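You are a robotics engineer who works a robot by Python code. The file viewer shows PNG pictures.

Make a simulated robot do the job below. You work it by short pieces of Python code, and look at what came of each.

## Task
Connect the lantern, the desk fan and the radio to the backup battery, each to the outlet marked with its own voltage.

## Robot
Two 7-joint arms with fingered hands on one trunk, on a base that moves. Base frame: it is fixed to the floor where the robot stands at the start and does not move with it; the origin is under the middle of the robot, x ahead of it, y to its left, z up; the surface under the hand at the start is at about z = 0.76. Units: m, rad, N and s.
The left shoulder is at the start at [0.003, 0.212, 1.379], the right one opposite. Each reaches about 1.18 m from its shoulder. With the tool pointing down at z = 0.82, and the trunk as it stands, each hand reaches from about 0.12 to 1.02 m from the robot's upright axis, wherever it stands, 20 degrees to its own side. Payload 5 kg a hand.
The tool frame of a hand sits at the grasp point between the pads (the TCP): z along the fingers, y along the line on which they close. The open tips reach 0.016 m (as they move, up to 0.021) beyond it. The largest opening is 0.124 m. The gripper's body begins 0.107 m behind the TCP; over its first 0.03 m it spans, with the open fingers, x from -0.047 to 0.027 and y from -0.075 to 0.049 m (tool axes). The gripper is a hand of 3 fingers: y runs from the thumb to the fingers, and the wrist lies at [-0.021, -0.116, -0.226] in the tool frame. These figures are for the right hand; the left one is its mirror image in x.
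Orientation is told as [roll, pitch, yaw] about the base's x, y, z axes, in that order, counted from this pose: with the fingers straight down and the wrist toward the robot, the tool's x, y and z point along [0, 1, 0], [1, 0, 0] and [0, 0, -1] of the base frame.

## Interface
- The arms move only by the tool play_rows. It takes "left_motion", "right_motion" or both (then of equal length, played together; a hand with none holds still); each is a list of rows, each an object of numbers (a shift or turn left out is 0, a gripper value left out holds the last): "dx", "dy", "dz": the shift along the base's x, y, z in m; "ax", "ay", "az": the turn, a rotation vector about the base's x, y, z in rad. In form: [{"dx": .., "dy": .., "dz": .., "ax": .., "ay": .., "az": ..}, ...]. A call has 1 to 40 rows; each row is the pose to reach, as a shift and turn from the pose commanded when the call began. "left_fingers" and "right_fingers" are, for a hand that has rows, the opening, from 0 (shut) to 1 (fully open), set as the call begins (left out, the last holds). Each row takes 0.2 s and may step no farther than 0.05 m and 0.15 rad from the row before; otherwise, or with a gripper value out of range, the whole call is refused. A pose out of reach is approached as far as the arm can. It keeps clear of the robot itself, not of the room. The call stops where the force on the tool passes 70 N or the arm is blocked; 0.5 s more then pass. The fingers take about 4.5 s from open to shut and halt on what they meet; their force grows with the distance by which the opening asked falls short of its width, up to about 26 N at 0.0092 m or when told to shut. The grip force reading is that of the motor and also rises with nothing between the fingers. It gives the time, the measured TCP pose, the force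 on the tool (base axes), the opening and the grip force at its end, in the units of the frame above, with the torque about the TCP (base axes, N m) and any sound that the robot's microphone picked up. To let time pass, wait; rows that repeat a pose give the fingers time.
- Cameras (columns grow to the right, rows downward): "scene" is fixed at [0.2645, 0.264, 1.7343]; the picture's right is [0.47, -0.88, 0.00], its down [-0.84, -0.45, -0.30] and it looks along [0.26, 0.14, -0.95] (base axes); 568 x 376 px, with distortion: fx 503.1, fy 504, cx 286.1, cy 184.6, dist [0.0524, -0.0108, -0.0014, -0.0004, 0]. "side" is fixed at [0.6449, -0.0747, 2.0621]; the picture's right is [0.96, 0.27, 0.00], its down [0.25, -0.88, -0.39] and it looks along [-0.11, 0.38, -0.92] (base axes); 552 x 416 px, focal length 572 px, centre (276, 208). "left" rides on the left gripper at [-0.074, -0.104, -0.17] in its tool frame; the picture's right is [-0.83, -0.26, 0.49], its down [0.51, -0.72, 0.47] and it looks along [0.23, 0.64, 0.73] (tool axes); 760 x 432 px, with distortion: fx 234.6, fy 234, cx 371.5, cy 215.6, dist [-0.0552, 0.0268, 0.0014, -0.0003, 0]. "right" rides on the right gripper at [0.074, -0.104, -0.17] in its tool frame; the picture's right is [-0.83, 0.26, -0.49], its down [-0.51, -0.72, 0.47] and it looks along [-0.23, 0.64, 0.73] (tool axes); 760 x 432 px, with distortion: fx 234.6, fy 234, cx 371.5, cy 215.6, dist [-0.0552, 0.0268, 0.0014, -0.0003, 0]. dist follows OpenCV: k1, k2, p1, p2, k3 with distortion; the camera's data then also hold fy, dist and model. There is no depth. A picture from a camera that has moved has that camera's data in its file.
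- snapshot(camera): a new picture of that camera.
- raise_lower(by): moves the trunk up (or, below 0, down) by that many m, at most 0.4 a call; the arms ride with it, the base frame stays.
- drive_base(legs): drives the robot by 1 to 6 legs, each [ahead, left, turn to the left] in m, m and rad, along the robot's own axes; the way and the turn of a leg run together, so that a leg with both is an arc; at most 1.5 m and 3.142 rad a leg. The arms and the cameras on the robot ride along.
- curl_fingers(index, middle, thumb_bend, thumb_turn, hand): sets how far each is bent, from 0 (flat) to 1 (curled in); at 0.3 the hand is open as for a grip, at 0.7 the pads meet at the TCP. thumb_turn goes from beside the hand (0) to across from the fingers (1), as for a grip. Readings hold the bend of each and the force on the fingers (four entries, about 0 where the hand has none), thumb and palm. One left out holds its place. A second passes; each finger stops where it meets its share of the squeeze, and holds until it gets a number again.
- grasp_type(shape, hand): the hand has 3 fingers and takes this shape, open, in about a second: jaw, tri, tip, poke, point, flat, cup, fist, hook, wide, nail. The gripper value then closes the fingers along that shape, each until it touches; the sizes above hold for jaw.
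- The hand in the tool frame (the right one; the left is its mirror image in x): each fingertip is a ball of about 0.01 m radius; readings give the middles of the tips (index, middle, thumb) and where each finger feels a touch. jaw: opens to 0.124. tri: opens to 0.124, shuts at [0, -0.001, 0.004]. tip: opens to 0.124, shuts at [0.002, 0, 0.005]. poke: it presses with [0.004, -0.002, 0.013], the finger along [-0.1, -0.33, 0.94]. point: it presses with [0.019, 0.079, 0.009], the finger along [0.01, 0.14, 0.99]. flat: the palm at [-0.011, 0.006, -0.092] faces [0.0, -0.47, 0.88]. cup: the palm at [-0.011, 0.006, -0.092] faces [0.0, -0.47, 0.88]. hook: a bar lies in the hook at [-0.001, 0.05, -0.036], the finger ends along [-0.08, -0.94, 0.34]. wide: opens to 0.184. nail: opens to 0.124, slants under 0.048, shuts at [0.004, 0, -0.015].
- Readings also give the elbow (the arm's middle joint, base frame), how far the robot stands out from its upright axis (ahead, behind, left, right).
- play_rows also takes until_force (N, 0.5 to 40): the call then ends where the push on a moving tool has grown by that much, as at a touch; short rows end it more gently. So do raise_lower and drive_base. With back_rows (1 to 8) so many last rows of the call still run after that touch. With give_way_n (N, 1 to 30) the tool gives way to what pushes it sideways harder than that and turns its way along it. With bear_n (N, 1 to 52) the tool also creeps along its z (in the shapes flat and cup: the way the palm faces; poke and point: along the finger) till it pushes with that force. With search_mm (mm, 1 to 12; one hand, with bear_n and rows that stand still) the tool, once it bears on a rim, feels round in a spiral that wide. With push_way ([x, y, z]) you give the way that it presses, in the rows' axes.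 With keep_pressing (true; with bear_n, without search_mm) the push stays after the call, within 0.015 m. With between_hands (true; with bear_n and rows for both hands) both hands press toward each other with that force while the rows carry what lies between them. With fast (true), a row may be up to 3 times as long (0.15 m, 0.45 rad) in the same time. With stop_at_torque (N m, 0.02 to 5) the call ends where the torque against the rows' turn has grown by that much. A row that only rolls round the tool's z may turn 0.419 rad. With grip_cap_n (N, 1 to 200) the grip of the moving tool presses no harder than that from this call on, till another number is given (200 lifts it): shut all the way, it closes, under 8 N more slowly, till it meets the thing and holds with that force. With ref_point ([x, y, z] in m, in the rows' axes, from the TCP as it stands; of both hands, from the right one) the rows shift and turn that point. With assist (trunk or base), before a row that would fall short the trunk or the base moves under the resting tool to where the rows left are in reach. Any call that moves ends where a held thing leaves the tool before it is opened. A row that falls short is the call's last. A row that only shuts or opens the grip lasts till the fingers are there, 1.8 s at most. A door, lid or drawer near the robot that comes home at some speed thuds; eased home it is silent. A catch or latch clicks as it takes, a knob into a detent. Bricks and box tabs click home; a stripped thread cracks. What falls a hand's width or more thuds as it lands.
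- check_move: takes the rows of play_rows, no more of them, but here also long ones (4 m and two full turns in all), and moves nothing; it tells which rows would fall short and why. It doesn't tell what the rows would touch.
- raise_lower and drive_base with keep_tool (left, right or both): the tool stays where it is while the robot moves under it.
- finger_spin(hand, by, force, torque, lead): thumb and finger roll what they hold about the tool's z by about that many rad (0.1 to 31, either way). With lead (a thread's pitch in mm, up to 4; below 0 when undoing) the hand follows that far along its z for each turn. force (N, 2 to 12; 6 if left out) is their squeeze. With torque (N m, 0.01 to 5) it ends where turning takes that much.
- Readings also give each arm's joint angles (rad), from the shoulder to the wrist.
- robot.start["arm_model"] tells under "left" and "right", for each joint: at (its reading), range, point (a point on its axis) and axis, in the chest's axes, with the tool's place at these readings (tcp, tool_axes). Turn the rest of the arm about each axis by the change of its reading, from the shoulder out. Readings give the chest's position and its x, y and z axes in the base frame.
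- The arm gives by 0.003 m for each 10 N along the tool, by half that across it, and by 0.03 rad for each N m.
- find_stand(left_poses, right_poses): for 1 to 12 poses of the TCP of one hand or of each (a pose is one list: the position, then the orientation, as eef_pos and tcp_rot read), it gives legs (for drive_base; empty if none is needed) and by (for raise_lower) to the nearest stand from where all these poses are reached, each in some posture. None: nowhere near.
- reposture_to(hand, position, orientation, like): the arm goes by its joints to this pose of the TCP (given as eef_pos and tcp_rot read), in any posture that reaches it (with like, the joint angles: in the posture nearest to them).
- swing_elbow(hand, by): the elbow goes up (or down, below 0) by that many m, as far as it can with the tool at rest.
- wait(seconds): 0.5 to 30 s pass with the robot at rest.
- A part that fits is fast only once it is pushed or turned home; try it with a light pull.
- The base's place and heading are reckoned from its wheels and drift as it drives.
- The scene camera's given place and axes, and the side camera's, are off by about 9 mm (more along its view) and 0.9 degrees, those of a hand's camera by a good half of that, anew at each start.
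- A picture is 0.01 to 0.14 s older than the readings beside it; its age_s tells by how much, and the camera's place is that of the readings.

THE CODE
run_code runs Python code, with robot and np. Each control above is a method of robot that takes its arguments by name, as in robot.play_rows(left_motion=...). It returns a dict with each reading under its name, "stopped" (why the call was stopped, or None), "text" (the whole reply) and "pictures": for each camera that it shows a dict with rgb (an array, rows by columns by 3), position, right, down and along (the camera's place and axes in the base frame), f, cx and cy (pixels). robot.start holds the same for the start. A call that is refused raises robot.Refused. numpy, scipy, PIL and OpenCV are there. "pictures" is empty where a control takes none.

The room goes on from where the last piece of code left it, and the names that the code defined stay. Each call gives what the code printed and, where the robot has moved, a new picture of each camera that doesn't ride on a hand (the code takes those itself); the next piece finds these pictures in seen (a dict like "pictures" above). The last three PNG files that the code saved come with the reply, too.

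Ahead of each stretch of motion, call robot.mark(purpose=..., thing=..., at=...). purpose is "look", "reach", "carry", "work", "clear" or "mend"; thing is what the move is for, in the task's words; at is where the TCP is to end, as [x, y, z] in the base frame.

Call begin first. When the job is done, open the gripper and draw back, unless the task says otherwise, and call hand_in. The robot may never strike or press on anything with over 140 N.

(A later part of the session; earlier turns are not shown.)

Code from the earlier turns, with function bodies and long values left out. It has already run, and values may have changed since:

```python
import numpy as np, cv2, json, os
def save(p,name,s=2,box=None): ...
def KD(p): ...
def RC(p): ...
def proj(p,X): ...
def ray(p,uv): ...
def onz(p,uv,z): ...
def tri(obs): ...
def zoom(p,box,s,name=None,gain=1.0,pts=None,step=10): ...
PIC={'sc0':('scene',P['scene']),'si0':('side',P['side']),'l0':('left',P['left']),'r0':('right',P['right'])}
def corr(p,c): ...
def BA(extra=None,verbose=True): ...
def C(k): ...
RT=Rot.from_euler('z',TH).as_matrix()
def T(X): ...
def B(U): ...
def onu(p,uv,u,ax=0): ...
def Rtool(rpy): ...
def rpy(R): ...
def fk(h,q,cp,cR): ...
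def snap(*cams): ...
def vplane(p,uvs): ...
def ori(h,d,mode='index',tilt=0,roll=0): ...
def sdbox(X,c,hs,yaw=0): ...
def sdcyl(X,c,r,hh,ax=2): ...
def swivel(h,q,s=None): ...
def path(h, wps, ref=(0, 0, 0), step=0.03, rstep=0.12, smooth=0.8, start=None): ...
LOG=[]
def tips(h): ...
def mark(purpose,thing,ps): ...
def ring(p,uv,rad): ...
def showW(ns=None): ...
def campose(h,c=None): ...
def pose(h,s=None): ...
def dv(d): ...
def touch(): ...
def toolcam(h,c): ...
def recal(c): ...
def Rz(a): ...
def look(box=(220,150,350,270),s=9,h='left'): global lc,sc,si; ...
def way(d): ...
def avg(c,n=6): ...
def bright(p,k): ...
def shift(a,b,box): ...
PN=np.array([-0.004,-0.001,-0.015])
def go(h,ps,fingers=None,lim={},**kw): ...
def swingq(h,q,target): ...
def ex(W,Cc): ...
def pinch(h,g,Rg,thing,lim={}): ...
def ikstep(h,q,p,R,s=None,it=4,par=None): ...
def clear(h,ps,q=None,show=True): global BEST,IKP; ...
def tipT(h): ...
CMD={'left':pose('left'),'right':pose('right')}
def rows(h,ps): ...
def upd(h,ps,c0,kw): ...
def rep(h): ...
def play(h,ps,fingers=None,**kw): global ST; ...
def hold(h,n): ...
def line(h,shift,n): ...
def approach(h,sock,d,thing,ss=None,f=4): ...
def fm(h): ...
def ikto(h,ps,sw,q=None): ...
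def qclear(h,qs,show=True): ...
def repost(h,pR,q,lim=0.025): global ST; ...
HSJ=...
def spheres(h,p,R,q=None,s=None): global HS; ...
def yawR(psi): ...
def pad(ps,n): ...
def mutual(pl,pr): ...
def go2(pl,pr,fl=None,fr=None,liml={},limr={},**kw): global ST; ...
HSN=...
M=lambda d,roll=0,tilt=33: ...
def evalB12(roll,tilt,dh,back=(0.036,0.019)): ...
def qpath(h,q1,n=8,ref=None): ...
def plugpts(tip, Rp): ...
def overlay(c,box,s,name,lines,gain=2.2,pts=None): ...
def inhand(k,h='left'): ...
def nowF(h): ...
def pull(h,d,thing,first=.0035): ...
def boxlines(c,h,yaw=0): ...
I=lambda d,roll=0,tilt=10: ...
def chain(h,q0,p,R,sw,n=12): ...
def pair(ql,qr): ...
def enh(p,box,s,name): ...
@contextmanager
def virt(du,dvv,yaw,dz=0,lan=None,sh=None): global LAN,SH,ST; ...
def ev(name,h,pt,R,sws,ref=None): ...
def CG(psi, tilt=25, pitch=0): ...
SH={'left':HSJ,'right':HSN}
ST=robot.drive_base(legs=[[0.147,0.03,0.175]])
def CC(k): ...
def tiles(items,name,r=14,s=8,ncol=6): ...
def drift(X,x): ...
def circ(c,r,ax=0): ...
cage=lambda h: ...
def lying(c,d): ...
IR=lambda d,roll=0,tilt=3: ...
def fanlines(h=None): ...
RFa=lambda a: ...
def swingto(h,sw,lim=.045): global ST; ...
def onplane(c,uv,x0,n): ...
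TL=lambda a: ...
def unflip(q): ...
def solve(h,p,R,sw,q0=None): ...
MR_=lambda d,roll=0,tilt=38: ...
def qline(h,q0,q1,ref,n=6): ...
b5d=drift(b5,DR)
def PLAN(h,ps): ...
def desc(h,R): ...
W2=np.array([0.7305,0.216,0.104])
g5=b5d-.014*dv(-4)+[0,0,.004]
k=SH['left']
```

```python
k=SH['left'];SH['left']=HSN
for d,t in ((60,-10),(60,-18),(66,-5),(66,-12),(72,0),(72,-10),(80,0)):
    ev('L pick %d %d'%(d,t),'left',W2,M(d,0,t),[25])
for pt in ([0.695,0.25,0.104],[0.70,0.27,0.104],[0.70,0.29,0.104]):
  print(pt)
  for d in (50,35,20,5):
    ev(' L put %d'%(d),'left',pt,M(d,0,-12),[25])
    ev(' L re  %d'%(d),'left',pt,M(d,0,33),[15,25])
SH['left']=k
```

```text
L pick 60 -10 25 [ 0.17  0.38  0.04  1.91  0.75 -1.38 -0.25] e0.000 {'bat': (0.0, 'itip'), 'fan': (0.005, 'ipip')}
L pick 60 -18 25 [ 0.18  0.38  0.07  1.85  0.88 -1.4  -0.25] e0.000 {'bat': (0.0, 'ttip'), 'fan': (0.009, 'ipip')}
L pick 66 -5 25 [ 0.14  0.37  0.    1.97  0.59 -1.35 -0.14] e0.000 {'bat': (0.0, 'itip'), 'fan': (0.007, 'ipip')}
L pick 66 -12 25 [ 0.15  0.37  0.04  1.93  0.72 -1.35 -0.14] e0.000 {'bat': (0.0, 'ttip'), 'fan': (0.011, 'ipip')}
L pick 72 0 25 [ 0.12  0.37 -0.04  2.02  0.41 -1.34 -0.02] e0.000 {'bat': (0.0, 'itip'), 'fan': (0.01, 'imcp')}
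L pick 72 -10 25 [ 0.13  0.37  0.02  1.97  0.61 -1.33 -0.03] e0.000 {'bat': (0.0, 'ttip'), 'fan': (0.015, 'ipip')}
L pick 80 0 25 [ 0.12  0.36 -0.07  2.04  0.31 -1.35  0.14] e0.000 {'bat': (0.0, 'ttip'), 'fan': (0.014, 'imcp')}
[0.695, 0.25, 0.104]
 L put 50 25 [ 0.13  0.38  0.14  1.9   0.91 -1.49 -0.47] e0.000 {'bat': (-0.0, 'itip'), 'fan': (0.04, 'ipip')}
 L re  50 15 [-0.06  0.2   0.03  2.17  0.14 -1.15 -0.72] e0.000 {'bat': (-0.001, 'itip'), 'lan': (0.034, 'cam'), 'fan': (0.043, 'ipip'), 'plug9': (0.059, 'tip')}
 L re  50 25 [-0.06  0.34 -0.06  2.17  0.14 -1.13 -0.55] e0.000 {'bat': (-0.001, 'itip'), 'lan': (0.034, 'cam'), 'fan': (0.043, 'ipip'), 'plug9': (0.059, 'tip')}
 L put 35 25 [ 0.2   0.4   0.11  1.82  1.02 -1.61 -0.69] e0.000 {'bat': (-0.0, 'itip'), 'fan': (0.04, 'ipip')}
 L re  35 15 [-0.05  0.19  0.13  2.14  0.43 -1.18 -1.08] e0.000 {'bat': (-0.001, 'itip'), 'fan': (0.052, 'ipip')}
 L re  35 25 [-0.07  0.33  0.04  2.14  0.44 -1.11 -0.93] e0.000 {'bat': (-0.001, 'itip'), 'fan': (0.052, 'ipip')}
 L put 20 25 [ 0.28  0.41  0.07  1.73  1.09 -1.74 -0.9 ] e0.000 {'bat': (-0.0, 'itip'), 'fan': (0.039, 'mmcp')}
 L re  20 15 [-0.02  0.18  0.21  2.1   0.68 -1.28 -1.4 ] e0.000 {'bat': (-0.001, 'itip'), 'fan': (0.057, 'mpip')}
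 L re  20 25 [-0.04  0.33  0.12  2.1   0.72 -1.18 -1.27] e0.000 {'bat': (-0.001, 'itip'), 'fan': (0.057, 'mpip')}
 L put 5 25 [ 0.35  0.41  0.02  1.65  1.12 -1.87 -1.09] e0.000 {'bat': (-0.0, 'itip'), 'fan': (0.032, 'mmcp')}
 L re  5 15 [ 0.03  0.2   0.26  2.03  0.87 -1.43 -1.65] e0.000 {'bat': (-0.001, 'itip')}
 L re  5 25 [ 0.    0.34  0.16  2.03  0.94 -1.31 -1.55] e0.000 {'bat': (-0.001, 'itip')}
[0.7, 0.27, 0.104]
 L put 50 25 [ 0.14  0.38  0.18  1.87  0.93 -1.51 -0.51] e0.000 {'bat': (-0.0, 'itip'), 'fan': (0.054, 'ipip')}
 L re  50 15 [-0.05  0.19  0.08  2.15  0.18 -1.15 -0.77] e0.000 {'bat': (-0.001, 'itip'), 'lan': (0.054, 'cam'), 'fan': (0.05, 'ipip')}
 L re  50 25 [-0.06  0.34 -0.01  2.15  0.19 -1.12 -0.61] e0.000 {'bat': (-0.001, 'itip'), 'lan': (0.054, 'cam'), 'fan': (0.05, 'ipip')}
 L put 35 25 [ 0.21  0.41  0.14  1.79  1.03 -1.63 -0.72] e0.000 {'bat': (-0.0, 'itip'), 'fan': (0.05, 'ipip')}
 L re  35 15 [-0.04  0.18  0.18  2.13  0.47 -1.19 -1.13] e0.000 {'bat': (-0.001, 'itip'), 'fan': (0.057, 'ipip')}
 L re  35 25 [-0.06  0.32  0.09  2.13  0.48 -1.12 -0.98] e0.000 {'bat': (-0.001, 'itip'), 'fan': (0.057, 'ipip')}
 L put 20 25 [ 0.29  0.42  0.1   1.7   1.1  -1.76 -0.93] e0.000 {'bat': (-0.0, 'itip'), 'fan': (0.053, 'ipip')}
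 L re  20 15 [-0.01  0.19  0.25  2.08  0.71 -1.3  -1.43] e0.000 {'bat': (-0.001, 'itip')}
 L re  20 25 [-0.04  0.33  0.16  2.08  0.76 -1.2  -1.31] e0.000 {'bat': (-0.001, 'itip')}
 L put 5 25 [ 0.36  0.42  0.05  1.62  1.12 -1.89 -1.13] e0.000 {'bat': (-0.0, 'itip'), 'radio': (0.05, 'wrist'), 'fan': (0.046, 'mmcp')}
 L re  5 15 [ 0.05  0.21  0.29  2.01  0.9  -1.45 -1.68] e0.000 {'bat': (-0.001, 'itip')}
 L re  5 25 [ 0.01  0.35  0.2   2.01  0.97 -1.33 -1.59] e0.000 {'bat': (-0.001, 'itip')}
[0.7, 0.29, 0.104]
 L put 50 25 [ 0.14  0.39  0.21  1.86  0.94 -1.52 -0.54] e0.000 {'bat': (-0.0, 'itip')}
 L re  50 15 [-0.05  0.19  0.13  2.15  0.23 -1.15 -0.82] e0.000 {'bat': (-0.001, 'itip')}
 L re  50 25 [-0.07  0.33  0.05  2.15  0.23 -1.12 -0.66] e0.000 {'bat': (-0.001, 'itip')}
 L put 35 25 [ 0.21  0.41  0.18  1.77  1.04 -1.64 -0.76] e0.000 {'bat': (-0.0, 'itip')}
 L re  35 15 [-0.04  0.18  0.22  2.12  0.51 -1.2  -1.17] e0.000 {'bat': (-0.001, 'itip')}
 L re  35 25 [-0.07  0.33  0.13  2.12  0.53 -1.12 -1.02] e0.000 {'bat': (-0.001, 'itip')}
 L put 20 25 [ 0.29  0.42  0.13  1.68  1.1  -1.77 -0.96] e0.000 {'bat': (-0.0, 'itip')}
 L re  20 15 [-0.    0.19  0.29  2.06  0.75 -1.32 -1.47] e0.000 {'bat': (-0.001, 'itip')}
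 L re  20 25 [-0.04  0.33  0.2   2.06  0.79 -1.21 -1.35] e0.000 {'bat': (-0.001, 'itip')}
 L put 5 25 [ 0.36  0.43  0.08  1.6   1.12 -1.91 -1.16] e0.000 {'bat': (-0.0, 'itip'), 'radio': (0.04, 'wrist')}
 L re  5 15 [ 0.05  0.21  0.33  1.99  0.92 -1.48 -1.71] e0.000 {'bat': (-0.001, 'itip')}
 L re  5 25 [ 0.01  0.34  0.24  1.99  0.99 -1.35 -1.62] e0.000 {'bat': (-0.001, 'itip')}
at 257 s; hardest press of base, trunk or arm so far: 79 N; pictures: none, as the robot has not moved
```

```python
RP=M(66,0,-10);ax=-(RT.T@RP[:,2])
pr=path('right',[([0.635,0.15,0.25],yawR(65)),([0.64,0.04,0.25],yawR(35))],step=0.022,rstep=0.09)
pl=path('left',[(W2+ax*0.06+[-0.004,0.03,0],M(72,0,-15)),(W2+ax*0.028,RP)],ref=PN,step=0.012,rstep=0.06)
pl=[pose('left')]*4+pl
print(len(pl),len(pr));n=max(len(pl),len(pr))
SH['left']=HSN
clear('left',pl);clear('right',pr);mutual(pad(pl,n),pad(pr,n))
SH['left']=HSJ;clear('left',pl[:10]);SH['left']=HSN
print(CMD['left'][0]-pose('left')[0],CMD['right'][0]-pose('right')[0])
```

```text
16 16
16 rows {'wall': (0.062, 'fore0.2', 0), 'bat': (0.028, 'itip', 15), 'fan': (0.005, 'ipip', 15), 'other': (-0.022, 'fore0.7', 15)} q [ 0.17  0.49 -0.04  1.98  0.74 -1.33 -0.03] sw 33 [0.2474 0.436  0.1953] j6min -1.36
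16 rows {'wall': (0.062, 'fore0.2', 0), 'bat': (0.028, 'itip', 15), 'fan': (0.005, 'ipip', 15), 'other': (-0.021, 'fore0.8', 15)} q [ 0.17  0.5  -0.04  1.98  0.75 -1.32 -0.02] sw 34 [0.2478 0.4407 0.1979] j6min -1.35
16 rows {'other': (0.041, 'mmcp', 0)} q [ 0.8   0.47 -0.98  2.23  0.57 -1.53  0.58] sw 49 [ 0.4145 -0.4184  0.2868] j6min -1.53
16 rows {'other': (0.041, 'mmcp', 0)} q [ 0.69  0.39 -0.86  2.23  0.52 -1.6   0.46] sw 40 [ 0.3877 -0.3833  0.2468] j6min -1.60
mutual (0.041, 'cam', 'mmcp', 0)
10 rows {'wall': (0.062, 'fore0.2', 0), 'bat': (0.039, 'ttip', 6), 'fan': (0.051, 'itip', 9), 'other': (0.009, 'cam', 9)} q [ 0.14  0.5   0.11  1.98  0.85 -1.36  0.06] sw 32 [0.2343 0.4462 0.1986] j6min -1.36
10 rows {'wall': (0.062, 'fore0.2', 0), 'bat': (0.039, 'ttip', 6), 'fan': (0.051, 'itip', 9), 'other': (0.009, 'cam', 9)} q [ 0.14  0.51  0.11  1.98  0.85 -1.35  0.07] sw 33 [0.2342 0.4493 0.2003] j6min -1.35
[-0.0016 -0.0005 -0.0014] [-0.002  -0.0004  0.0003]
at 257 s; hardest press of base, trunk or arm so far: 79 N; pictures: none, as the robot has not moved
```

```python
RP=M(68,0,-11)
hv=W2+0.024*dv(64)+[0,0,0.022]
robot.mark(purpose='mend',thing="desk fan's plug",at=[float(x) for x in B(hv)-RP@PN])
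ST=robot.grasp_type(shape='nail',hand='left');rep('left');SH['left']=HSN
CMD['left']=pose('left');CMD['right']=pose('right')
pr=path('right',[([0.635,0.15,0.255],yawR(65)),([0.64,0.04,0.25],yawR(35))],step=0.022,rstep=0.09)
pl=path('left',[(hv+[-0.004,0.035,0.025],M(74,0,-16)),(hv,RP)],ref=PN,step=0.008,rstep=0.05)
pl=[pose('left')]*5+pl
go2(pl,pr,fl=0.19)
PIC['l2']=avg('left');PIC['s2']=avg('side');PIC['c2']=avg('scene')
overlay(PIC['l2'],(340,200,520,340),6,'a.png',lying(np.r_[W2[:2],0.1],60),gain=1.6)
zoom(PIC['s2'],(290,170,400,280),8,'b.png',gain=1.6)
```

```text
left t 258.3 stop  | mid [0.7393 0.3287 0.1451] F [ 0.   0.2 -0.5] open 0.1177 [0.0, 0.0, 0.0, 0.0, 0.0, 0.0]
  q [0.094, 0.482, 0.274, 1.909, 0.949, -1.323, 0.115] sw 31 [0.2153 0.4443 0.1951]
   ['hardest press of base, trunk or arm so far: 79 N']
20 rows {'wall': (0.062, 'fore0.2', 0), 'bat': (0.022, 'ttip', 19), 'fan': (0.026, 'ipip', 19), 'other': (-0.013, 'fore0.8', 19)} q [ 0.17  0.49 -0.01  1.94  0.76 -1.31 -0.03] sw 33 [0.2471 0.437  0.1958] j6min -1.34
20 rows {'wall': (0.062, 'fore0.2', 0), 'bat': (0.022, 'ttip', 19), 'fan': (0.026, 'ipip', 19), 'other': (-0.012, 'fore0.8', 19)} q [ 0.17  0.5  -0.02  1.94  0.76 -1.3  -0.02] sw 34 [0.2474 0.4413 0.1981] j6min -1.33
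20 rows {'other': (0.041, 'mmcp', 0)} q [ 0.8   0.47 -0.98  2.23  0.57 -1.53  0.58] sw 49 [ 0.4142 -0.4182  0.2865] j6min -1.53
20 rows {'other': (0.041, 'mmcp', 0)} q [ 0.68  0.39 -0.86  2.23  0.51 -1.6   0.46] sw 40 [ 0.3875 -0.3831  0.2466] j6min -1.60
mutual (0.041, 'cam', 'mmcp', 0)
left t 263.6 stop  | mid [0.7403 0.2375 0.1258] F [ 0.1  0.2 -0.9] open 0.0239 [0.1, 0.1, 0.0, 0.0, 0.1, 0.0]
  q [0.164, 0.501, -0.012, 1.944, 0.768, -1.307, -0.026] sw 34 [0.2457 0.4408 0.1975]
   ['hardest press of base, trunk or arm so far: 79 N']
  err [-0.0008  0.0003 -0.0009] [-0.0023  0.0013 -0.0005]
right t 263.6 stop  | mid [0.6381 0.0416 0.2649] F [0.  0.4 0.2] open 0.0253 [0.1, 0.0, 0.0, 0.0, 0.1, 0.1]
  q [0.792, 0.469, -0.977, 2.232, 0.56, -1.531, 0.579] sw 49 [ 0.4121 -0.418   0.2844]
   ['hardest press of base, trunk or arm so far: 79 N']
  err [ 0.0007 -0.0013 -0.0005] [-0.0006 -0.0074 -0.0039]
at 264 s; hardest press of base, trunk or arm so far: 79 N; pictures: scene, side, a.png, b.png
```

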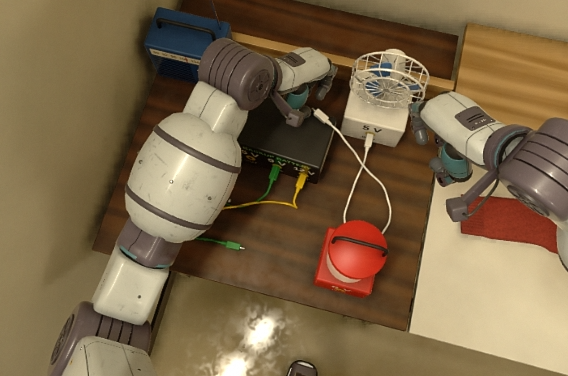

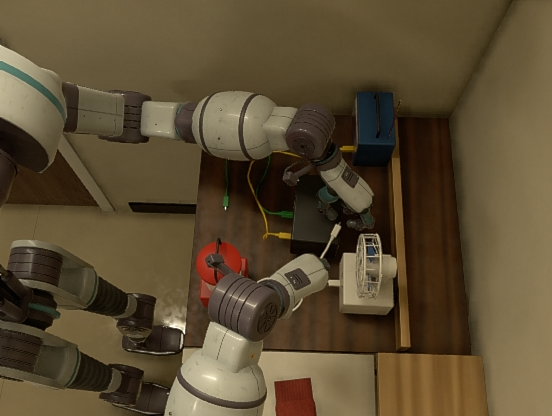

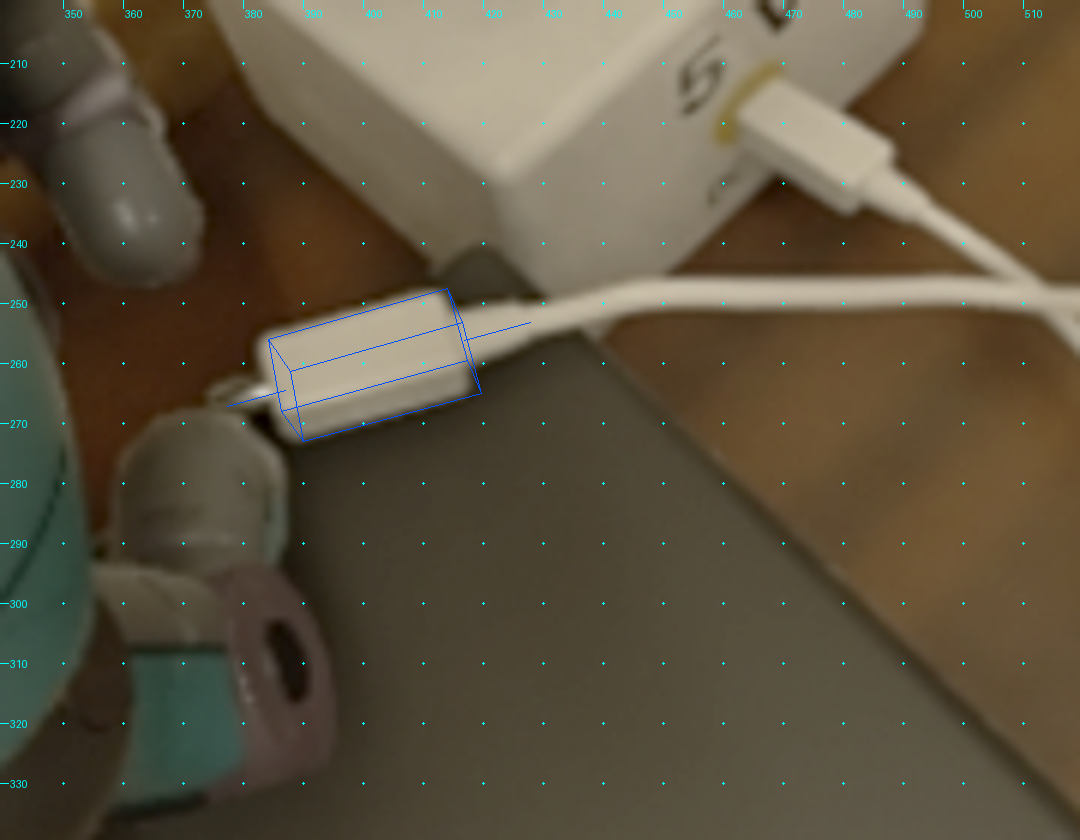

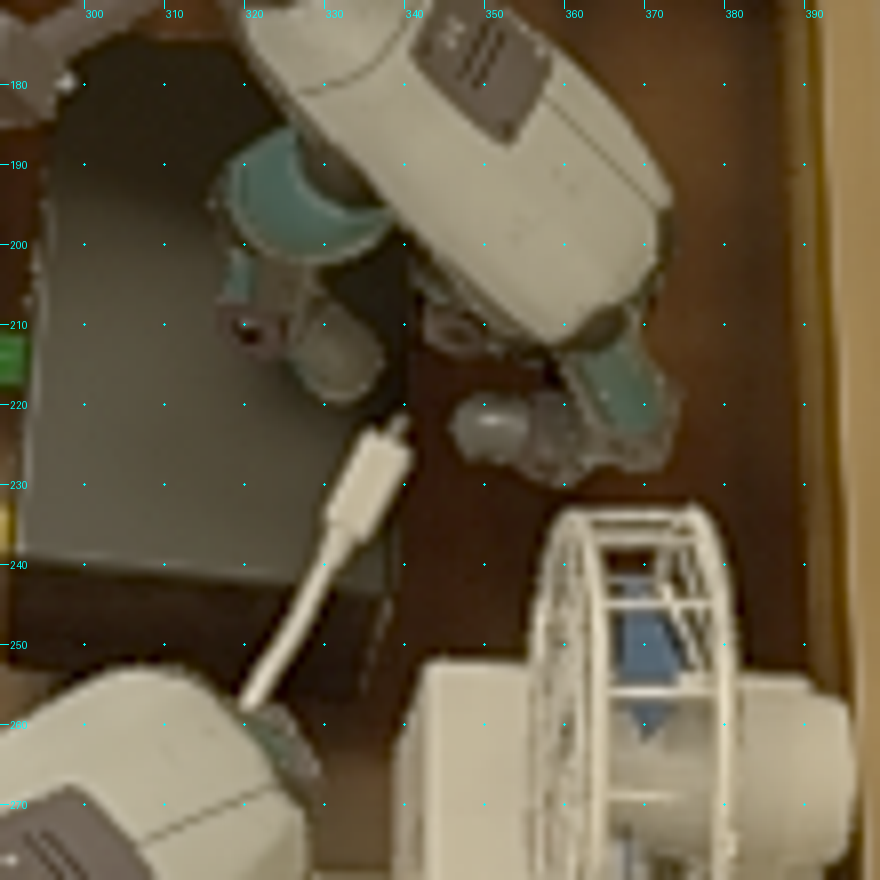

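```python
def pinch2(h,g,Rg,thing,z0,pre=[],lim={}):
    PNh=tips(h)
    ps=[(B(x)-Rg@PNh,Rg) for x in pre]+[(B([g[0],g[1],z0+z])-Rg@PNh,Rg) for z in (0.0145,0.012,0.010,0.008,0.0065,0.005)]
    mark('mend',thing,ps);go(h,ps,lim=dict(bat=-1,**lim),until_force=2.5);touch()
    p,R=pose(h);z=T(p+R@tips(h))[2]
    if z>z0+0.0125: print('stopped high');return False
    play(h,hold(h,2),0.0,grip_cap_n=8,bear_n=2.5);touch();return True
g=W2+0.003*dv(60)+0.0005*dv(150)
pre=[np.r_[g[:2],0]+s*dv(62)+[0,0,z] for s,z in ((0.016,0.122),(0.010,0.117),(0.004,0.112))]
ok=pinch2('left',g,RP,"desk fan's plug",0.094,pre)
PIC['l3']=avg('left');zoom(PIC['l3'],(320,200,500,340),6,'a.png',gain=1.6)
```

```text
9 rows {'bat': (-0.005, 'ttip', 8), 'fan': (0.013, 'ipip', 3)} q [ 0.14  0.47 -0.04  1.93  0.72 -1.26 -0.03] sw 33 [0.2337 0.4279 0.1889] j6min -1.30
9 rows {'bat': (-0.005, 'ttip', 8), 'fan': (0.013, 'ipip', 3)} q [ 0.14  0.47 -0.04  1.93  0.72 -1.26 -0.03] sw 33 [0.2338 0.4291 0.1895] j6min -1.30
left t 265.6 stop stopped in row 6 (left hand): the force on the tool changed by as much as w | mid [0.7332 0.2188 0.1086] F [-1.3  0.3  0.7] open 0.0238 [0.0, 0.0, 0.1, 0.0, 0.1, 0.0]
  q [0.143, 0.469, -0.03, 1.95, 0.726, -1.286, -0.023] sw 32 [0.2362 0.4275 0.189 ]
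   ['hardest press of base, trunk or arm so far: 79 N']
  err [ 0.0012 -0.0002  0.0093] [-0.0024  0.0019  0.0002]
[]
stopped high
at 266 s; hardest press of base, trunk or arm so far: 79 N; pictures: scene, side, a.png
```

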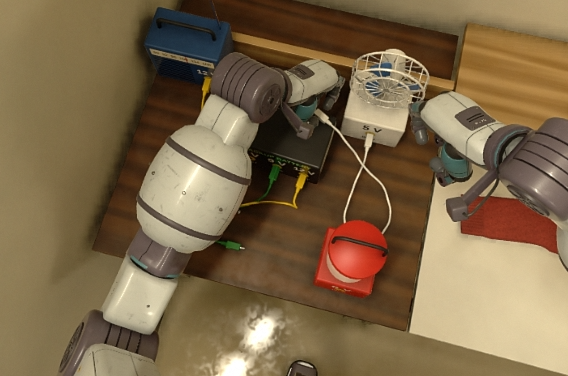

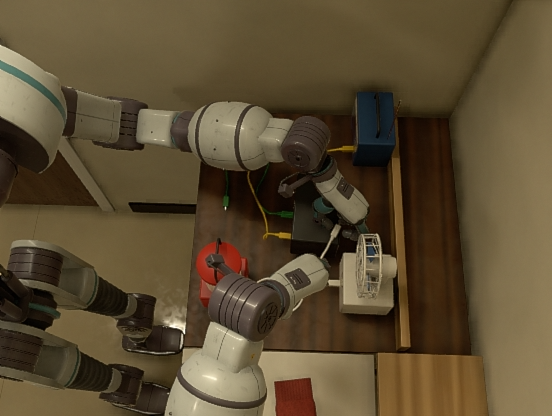

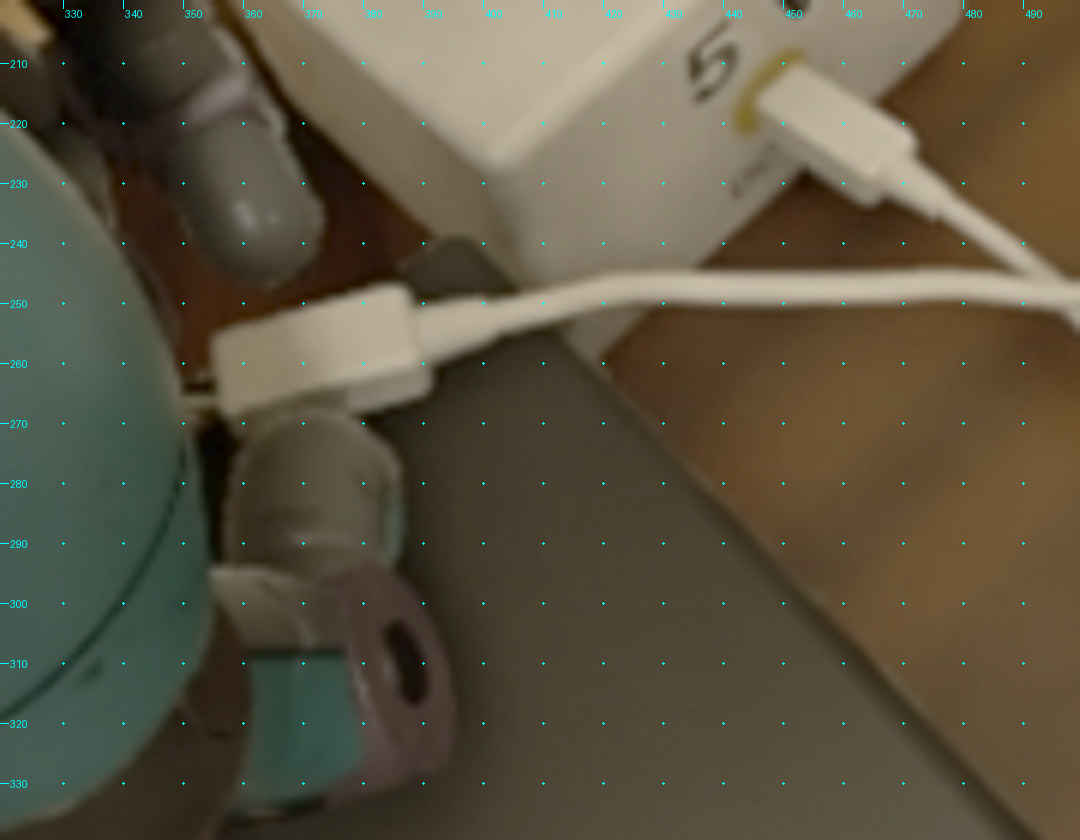

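```python
for a,b,c in (((464,248.5),(382.5,256),(354.5,255.5)),((488.7,251.3),(413.5,247.5),(386.5,246.5)),((491,262),(416.5,259.5),(389,260)),((465.5,258.3),(385,268.5),(356.5,269))):
    X,e=tri([(PIC['l1'],a),(PIC['l2'],b),(PIC['l3'],c)]);print(T(X),np.round(e,4))
print(ST['text'][:900])
PIC['s3']=avg('side');PIC['c3']=avg('scene');PIC['r3']=avg('right')
zoom(PIC['s3'],(290,170,400,280),8,'b.png',gain=1.6);zoom(PIC['c3'],(290,40,400,150),8,'a.png',gain=1.6);zoom(PIC['r3'],(0,0,760,432),2,'c.png',gain=1.5,step=50)
```

```text
[0.7417 0.2262 0.1102] [0.0004 0.0004 0.0007]
[0.7302 0.2009 0.1052] [0.0001 0.0006 0.0006]
[0.7186 0.2075 0.1066] [0.0006 0.0001 0.0005]
[0.7304 0.232  0.1107] [0.0002 0.0005 0.0005]
time: 265.6
left_eef_pos: [0.6561, 0.392, 0.8565]
left_tcp_rot: [-0.196, 0.0, -0.138]
left_force: [-1.3, 0.0, 0.7]
left_moment: [-0.01, 0.0, -0.01]
left_opening: 0.0238
left_finger_force: 0.1
left_shape: nail
left_bend: [0.72, 0.93, 0.5, 1.0]
left_finger forces: [0.0, 0.0, 0.1, 0.0, 0.1, 0.0]
left_fingertips: [[-0.0052, 0.0217, -0.0147], [0.0128, -0.0043, -0.0577], [-0.0035, -0.0226, -0.0172]]
left_joint angles: [0.143, 0.469, -0.03, 1.95, 0.726, -1.286, -0.023]
left_elbow: [0.1261, 0.4724, 0.9534]
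right_eef_pos: [0.6117, 0.1938, 1.0137]
right_tcp_rot: [-0.002, -0.007, 0.852]
right_force: [-0.6, 0.8, -0.1]
right_moment: [-0.02, -0.02, -0.02]
right_opening: 0.0253
right_finger_force: 0.1
right_shape: nail
right_bend: [0.72, 0.93, 0.5, 1.0]
right_finger forces: [0.1, 0.1, 0.0, 0.0, 0.0, 0.0]
right_fingertips: [[0.0047, 0.0219, -0.015], [-0.0133, -0.0042, -0.0568], [0.0029, -0.0228, -0.0158
at 266 s; hardest press of base, trunk or arm so far: 79 N; pictures: b.png, a.png, c.png
```

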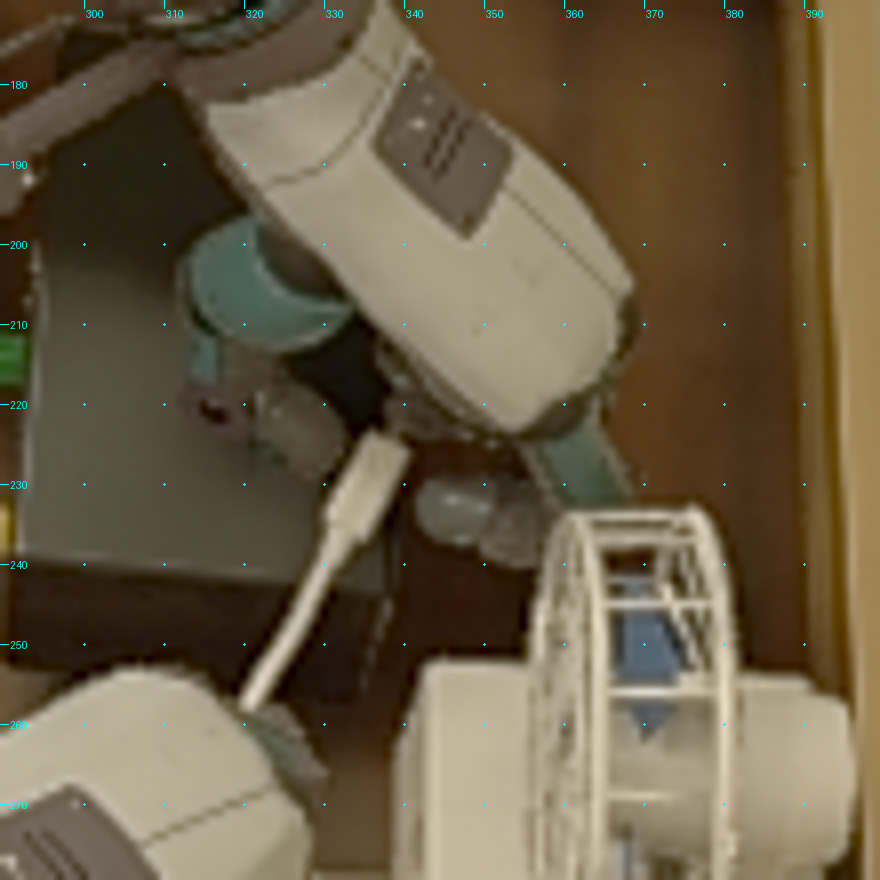

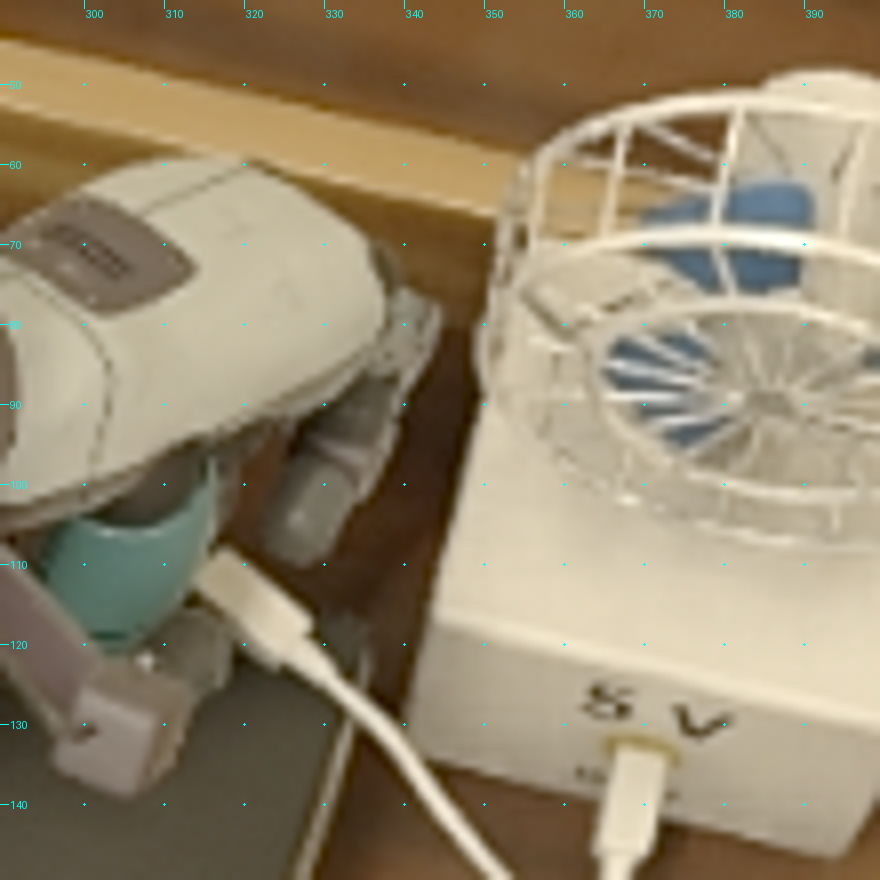

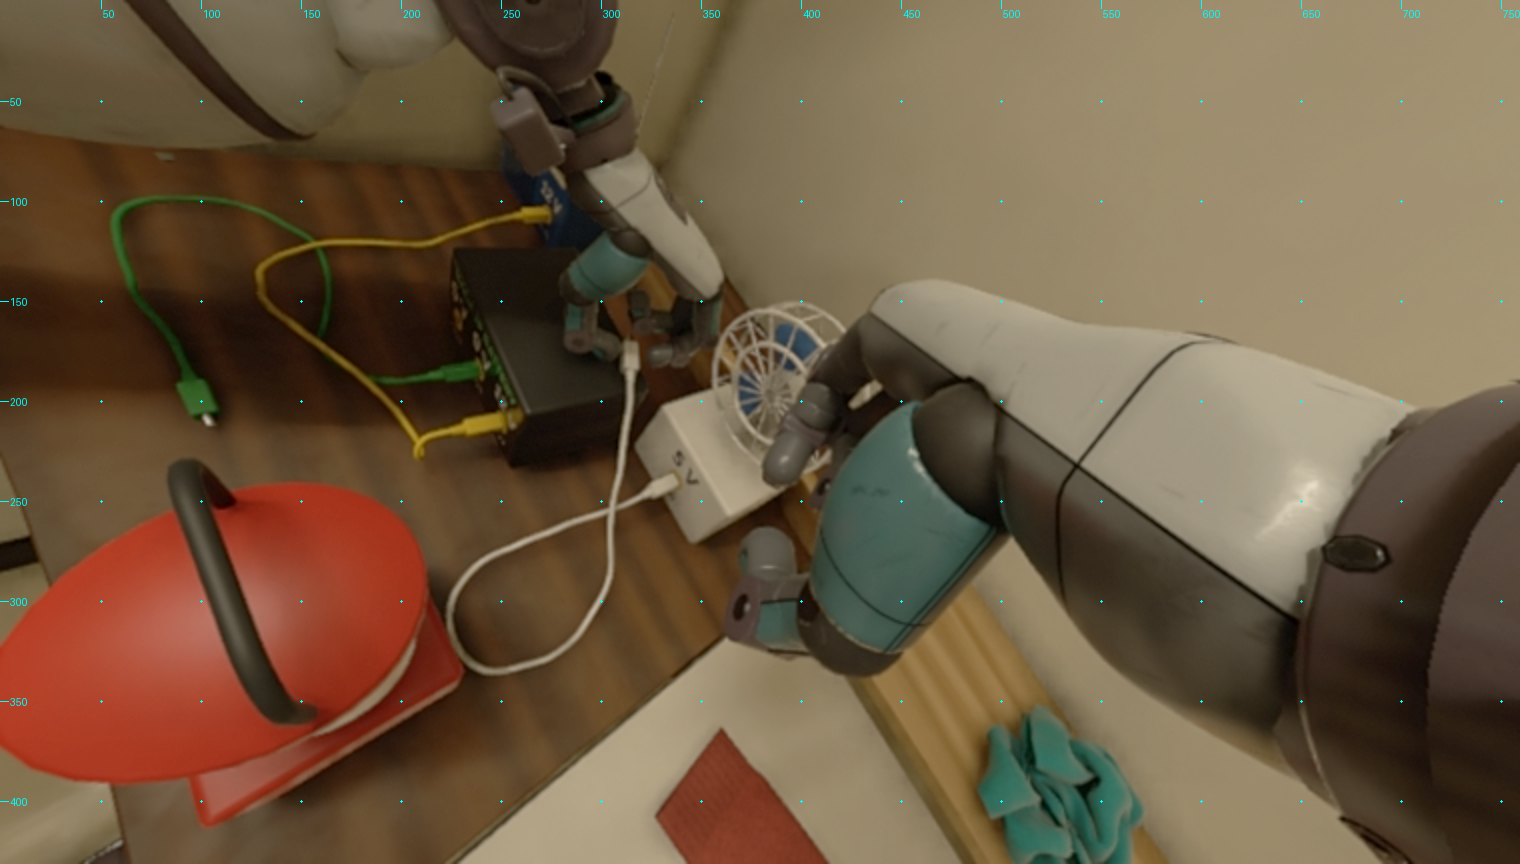

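```python
CMD['left']=pose('left')
ps=line('left',[-0.002,0.001,-0.0045],3);mark('mend',"desk fan's plug",ps)
play('left',ps);touch()
play('left',hold('left',2),0.0,grip_cap_n=8);touch()
PIC['l4']=avg('left');zoom(PIC['l4'],(320,200,500,340),6,'a.png',gain=1.6)
PIC['r4']=avg('right');zoom(PIC['r4'],(270,130,380,220),9,'b.png',gain=1.8)
```

```text
left t 266.7 stop  | mid [0.7301 0.2211 0.1062] F [ 0.8 -0.   3.6] open 0.0242 [0.0, 0.1, 0.1, 0.0, 3.6, 0.1]
  q [0.136, 0.471, -0.03, 1.95, 0.726, -1.281, -0.026] sw 32 [0.2331 0.4284 0.1891]
   ['hardest press of base, trunk or arm so far: 79 N']
  err [-0.0013  0.0012  0.0022] [ 0.002   0.0002 -0.0004]
['left_touch: [-, -, [0.0018, -0.0155, -0.0074]]']
left t 269.2 stop  | mid [0.7324 0.2196 0.1061] F [ 0.5 -1.4  2.2] open 0.0117 [6.4, 0.0, 0.1, 0.1, 5.4, 0.0]
  q [0.134, 0.469, -0.028, 1.951, 0.726, -1.281, -0.026] sw 32 [0.2321 0.4277 0.1886]
   ['hardest press of base, trunk or arm so far: 79 N']
  err [-0.0016  0.0012  0.0018] [ 0.0017 -0.0005 -0.0007]
['left_touch: [[-0.0037, 0.0093, -0.0134], -, [-0.0033, -0.0058, -0.0166]]']
at 269 s; hardest press of base, trunk or arm so far: 79 N; pictures: scene, side, a.png, b.png
```

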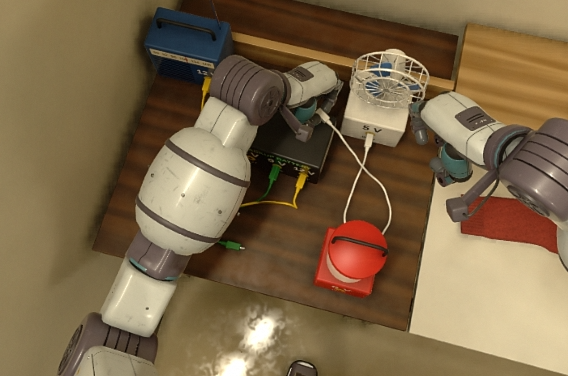

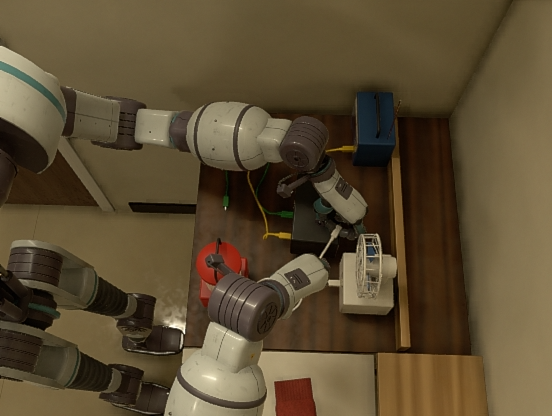

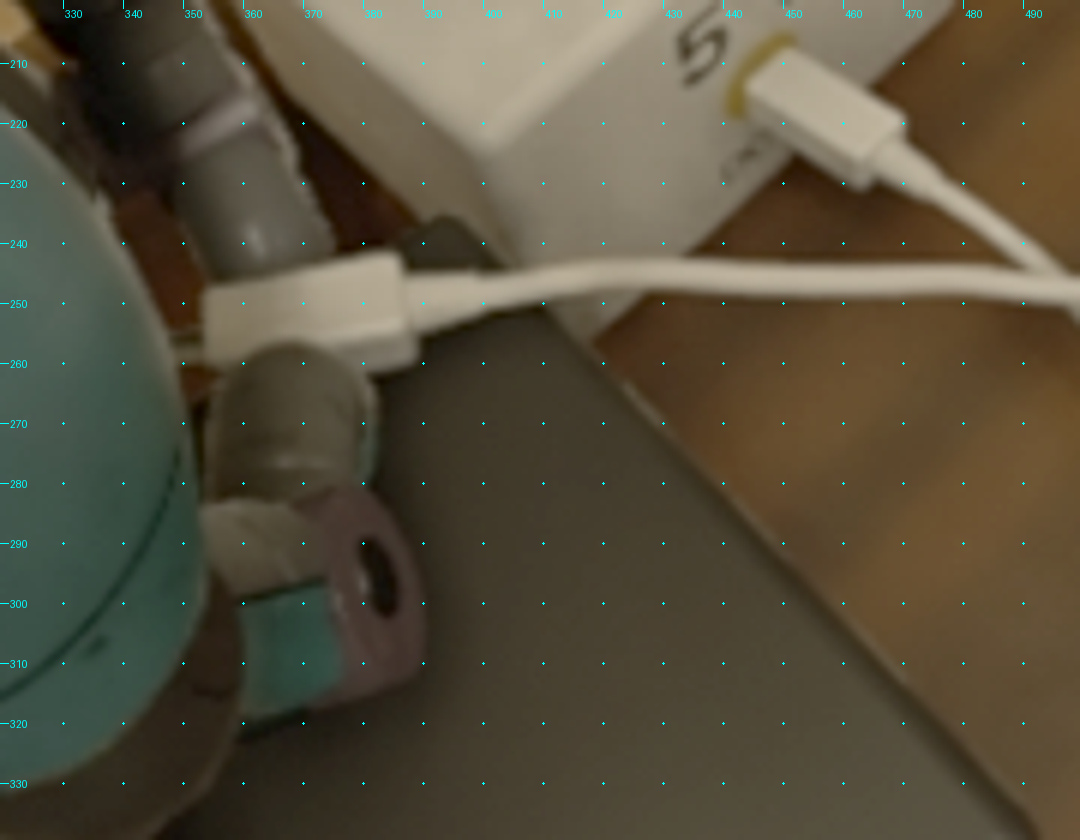

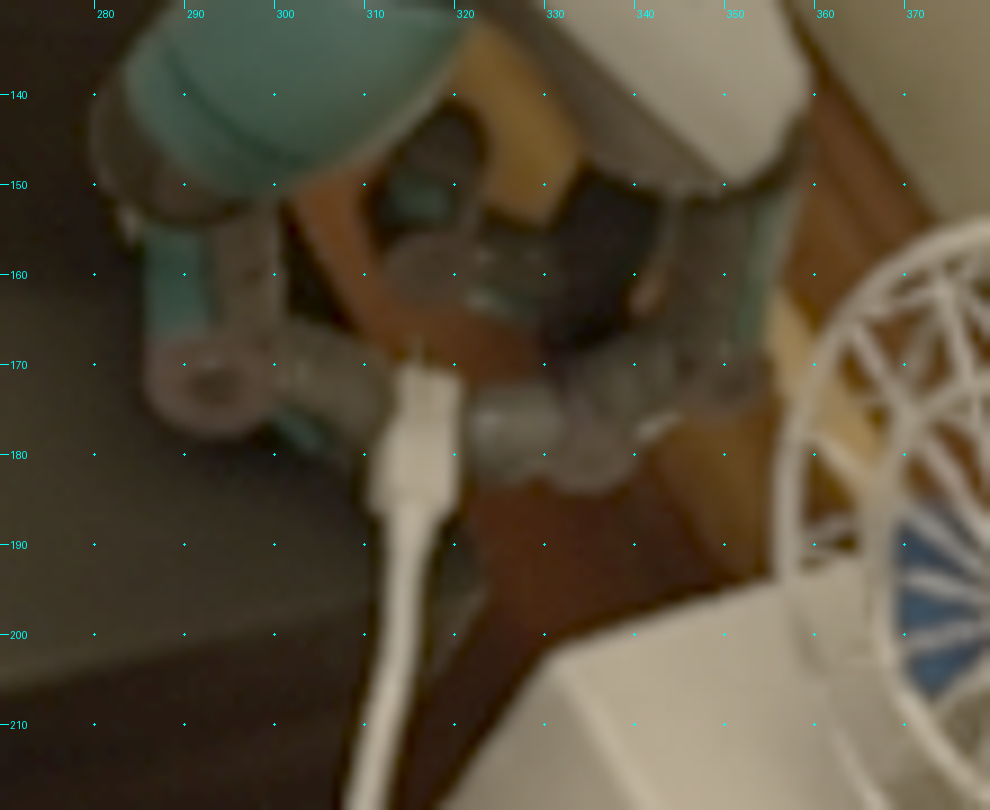

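```python
PC=tips('left');print(PC)
ps=path('left',[([0.728,0.228,0.1095],M(66,0,-11)),([0.712,0.25,0.1095],M(50,0,-4)),([0.70,0.268,0.108],M(35,0,18))],ref=PC,step=0.006,rstep=0.06)
mark('mend',"desk fan's plug",ps);go('left',ps,lim=dict(bat=-0.002));touch();fm('left')
PIC['l5']=avg('left');zoom(PIC['l5'],(320,200,500,340),6,'a.png',gain=1.6)
PIC['r5']=avg('right');zoom(PIC['r5'],(220,100,380,260),6,'b.png',gain=1.8)
```

```text
[-0.0046  0.0026 -0.016 ]
16 rows {'wall': (0.008, 'elbow', 15), 'bat': (0.002, 'itip', 0), 'fan': (0.018, 'ipip', 0)} q [ 0.03  0.69 -0.1   2.06  0.77 -1.09 -0.61] sw 49 [0.1989 0.5171 0.2422] j6min -1.28
16 rows {'wall': (0.019, 'elbow', 15), 'bat': (0.002, 'itip', 0), 'fan': (0.018, 'ipip', 0)} q [ 0.03  0.66 -0.08  2.06  0.77 -1.12 -0.64] sw 46 [0.1958 0.5059 0.2332] j6min -1.28
Traceback (most recent call last):
  File "code162", line 3, in <module>
    mark('mend',"desk fan's plug",ps);go('left',ps,lim=dict(bat=-0.002));touch();fm('left')
                                      ~~^^^^^^^^^^^^^^^^^^^^^^^^^^^^^^^^
  File "code32", line 20, in go
    if v[0]<lim.get(k,{'wall':.03,'other':.02}.get(k,.008)): raise RuntimeError('too near: %s %s'%(k,v))
                                                             ^^^^^^^^^^^^^^^^^^^^^^^^^^^^^^^^^^^^^^^^^^^
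RuntimeError: too near: wall (0.008, 'elbow', 15)
at 269 s; hardest press of base, trunk or arm so far: 79 N; pictures: none, as the robot has not moved
```

```python
full=path('left',[([0.728,0.228,0.1095],M(66,0,-11)),([0.712,0.25,0.1095],M(50,0,-4)),([0.70,0.268,0.108],M(35,0,18)),([0.70,0.27,0.108],M(25,0,47)),([0.66,0.30,0.13],M(10,0,40)),([0.58,0.335,0.12],M(-4,0,36)),([0.59,0.335,0.045],M(-4,0,36)),([0.62,0.335,0.042],M(-4,0,36))],ref=PC,step=0.01,rstep=0.06)
q0=np.array(ST['left_joint angles'])
for sw in (10,0,-8):
    q=swingq('left',q0,sw);print('sw',sw);qclear('left',[q])
    for n in (14,24,len(full)):clear('left',full[:n],q)
```

```text
sw 10
{'bat': (0.002, 'itip', 0), 'fan': (0.015, 'ipip', 0)} [ 0.16  0.17  0.19  1.95  0.58 -1.48 -0.29] sw 11 [0.2342 0.299  0.1467]
14 rows {'bat': (0.002, 'itip', 0), 'fan': (0.018, 'ipip', 0)} q [ 0.04  0.38  0.11  2.05  0.69 -1.32 -0.85] sw 27 [0.1867 0.3975 0.171 ] j6min -1.50
14 rows {'bat': (0.002, 'itip', 0), 'fan': (0.018, 'ipip', 0)} q [ 0.03  0.46  0.06  2.05  0.72 -1.27 -0.78] sw 33 [0.1875 0.4311 0.1863] j6min -1.48
24 rows {'bat': (0.002, 'itip', 0), 'fan': (0.018, 'ipip', 0)} q [-0.16  0.44  0.07  2.14  0.61 -0.87 -1.22] sw 35 [0.1037 0.4291 0.1903] j6min -1.50
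24 rows {'wall': (0.064, 'elbow', 23), 'bat': (0.002, 'itip', 0), 'fan': (0.018, 'ipip', 0)} q [-0.17  0.52  0.02  2.14  0.59 -0.82 -1.12] sw 41 [0.1094 0.461  0.2069] j6min -1.48
49 rows {'wall': (-0.056, 'elbow', 37), 'table': (0.031, 'itip', 48), 'bat': (0.0, 'mpip', 48), 'fan': (0.018, 'ipip', 0), 'plug9': (0.007, 'idip', 46)} q [-0.28  0.77  0.08  1.94  1.42 -0.89 -1.85] sw 64 [0.0983 0.5581 0.2861] j6min -1.50
49 rows {'wall': (-0.027, 'elbow', 35), 'table': (0.031, 'itip', 48), 'bat': (0.0, 'mpip', 48), 'fan': (0.018, 'ipip', 0), 'plug9': (0.007, 'idip', 46)} q [-0.26  0.62  0.18  1.94  1.34 -1.04 -1.89] sw 54 [0.0862 0.5083 0.2438] j6min -1.48
sw 0
{'bat': (0.002, 'itip', 0), 'lan': (0.051, 'fore0.2', 0), 'fan': (0.015, 'ipip', 0)} [ 0.2   0.03  0.3   1.95  0.49 -1.56 -0.42] sw -0 [0.2457 0.2333 0.1415]
14 rows {'bat': (0.002, 'itip', 0), 'lan': (0.056, 'fore0.2', 0), 'fan': (0.018, 'ipip', 0)} q [ 0.06  0.23  0.21  2.05  0.63 -1.42 -0.98] sw 17 [0.191  0.3331 0.1501] j6min -1.60
14 rows {'bat': (0.002, 'itip', 0), 'lan': (0.058, 'fore0.2', 0), 'fan': (0.018, 'ipip', 0)} q [ 0.04  0.37  0.12  2.05  0.69 -1.33 -0.86] sw 26 [0.1868 0.3918 0.1688] j6min -1.57
24 rows {'bat': (0.002, 'itip', 0), 'lan': (0.056, 'fore0.2', 0), 'fan': (0.018, 'ipip', 0)} q [-0.14  0.29  0.16  2.14  0.64 -0.96 -1.38] sw 25 [0.0996 0.3655 0.1647] j6min -1.60
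24 rows {'bat': (0.002, 'itip', 0), 'lan': (0.058, 'fore0.2', 0), 'fan': (0.018, 'ipip', 0)} q [-0.16  0.46  0.06  2.14  0.6  -0.86 -1.19] sw 37 [0.1049 0.437  0.1942] j6min -1.57
49 rows {'wall': (0.013, 'elbow', 37), 'table': (0.031, 'itip', 48), 'bat': (0.0, 'mpip', 48), 'lan': (0.056, 'fore0.2', 0), 'fan': (0.018, 'ipip', 0), 'plug9': (0.007, 'idip', 46)} q [-0.25  0.58  0.21  1.94  1.32 -1.09 -1.9 ] sw 50 [0.0845 0.4922 0.2321] j6min -1.60
49 rows {'wall': (-0.013, 'elbow', 36), 'table': (0.031, 'itip', 48), 'bat': (0.0, 'mpip', 48), 'lan': (0.058, 'fore0.2', 0), 'fan': (0.018, 'ipip', 0), 'plug9': (0.007, 'idip', 46)} q [-0.25  0.59  0.2   1.94  1.33 -1.07 -1.9 ] sw 52 [0.085  0.498  0.2362] j6min -1.57
sw -8
{'bat': (0.002, 'itip', 0), 'lan': (0.021, 'fore0.2', 0), 'fan': (0.015, 'ipip', 0)} [ 0.23 -0.08  0.39  1.95  0.42 -1.61 -0.53] sw -8 [0.2586 0.1847 0.1445]
14 rows {'bat': (0.002, 'itip', 0), 'lan': (0.026, 'fore0.2', 0), 'fan': (0.018, 'ipip', 0)} q [ 0.09  0.12  0.28  2.05  0.58 -1.49 -1.08] sw 9 [0.1991 0.2828 0.1407] j6min -1.67
14 rows {'bat': (0.002, 'itip', 0), 'lan': (0.029, 'fore0.2', 0), 'fan': (0.018, 'ipip', 0)} q [ 0.05  0.3   0.17  2.05  0.66 -1.38 -0.92] sw 21 [0.1882 0.361  0.1579] j6min -1.62
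24 rows {'bat': (0.002, 'itip', 0), 'lan': (0.026, 'fore0.2', 0), 'fan': (0.018, 'ipip', 0)} q [-0.12  0.17  0.23  2.14  0.64 -1.04 -1.5 ] sw 17 [0.1024 0.3136 0.1503] j6min -1.67
24 rows {'bat': (0.002, 'itip', 0), 'lan': (0.029, 'fore0.2', 0), 'fan': (0.018, 'ipip', 0)} q [-0.16  0.41  0.09  2.14  0.62 -0.88 -1.25] sw 34 [0.1024 0.4181 0.1852] j6min -1.62
49 rows {'wall': (0.054, 'fore0.2', 37), 'table': (0.031, 'itip', 48), 'bat': (0.0, 'mpip', 48), 'lan': (0.026, 'fore0.2', 0), 'fan': (0.018, 'ipip', 0), 'plug9': (0.007, 'idip', 46)} q [-0.21  0.45  0.29  1.94  1.25 -1.23 -1.95] sw 41 [0.0845 0.4405 0.1997] j6min -1.67
49 rows {'wall': (-0.002, 'elbow', 36), 'table': (0.031, 'itip', 48), 'bat': (0.0, 'mpip', 48), 'lan': (0.029, 'fore0.2', 0), 'fan': (0.018, 'ipip', 0), 'plug9': (0.007, 'idip', 46)} q [-0.25  0.57  0.21  1.94  1.32 -1.1  -1.9 ] sw 50 [0.0843 0.4897 0.2303] j6min -1.62
at 269 s; hardest press of base, trunk or arm so far: 79 N; pictures: none, as the robot has not moved
```

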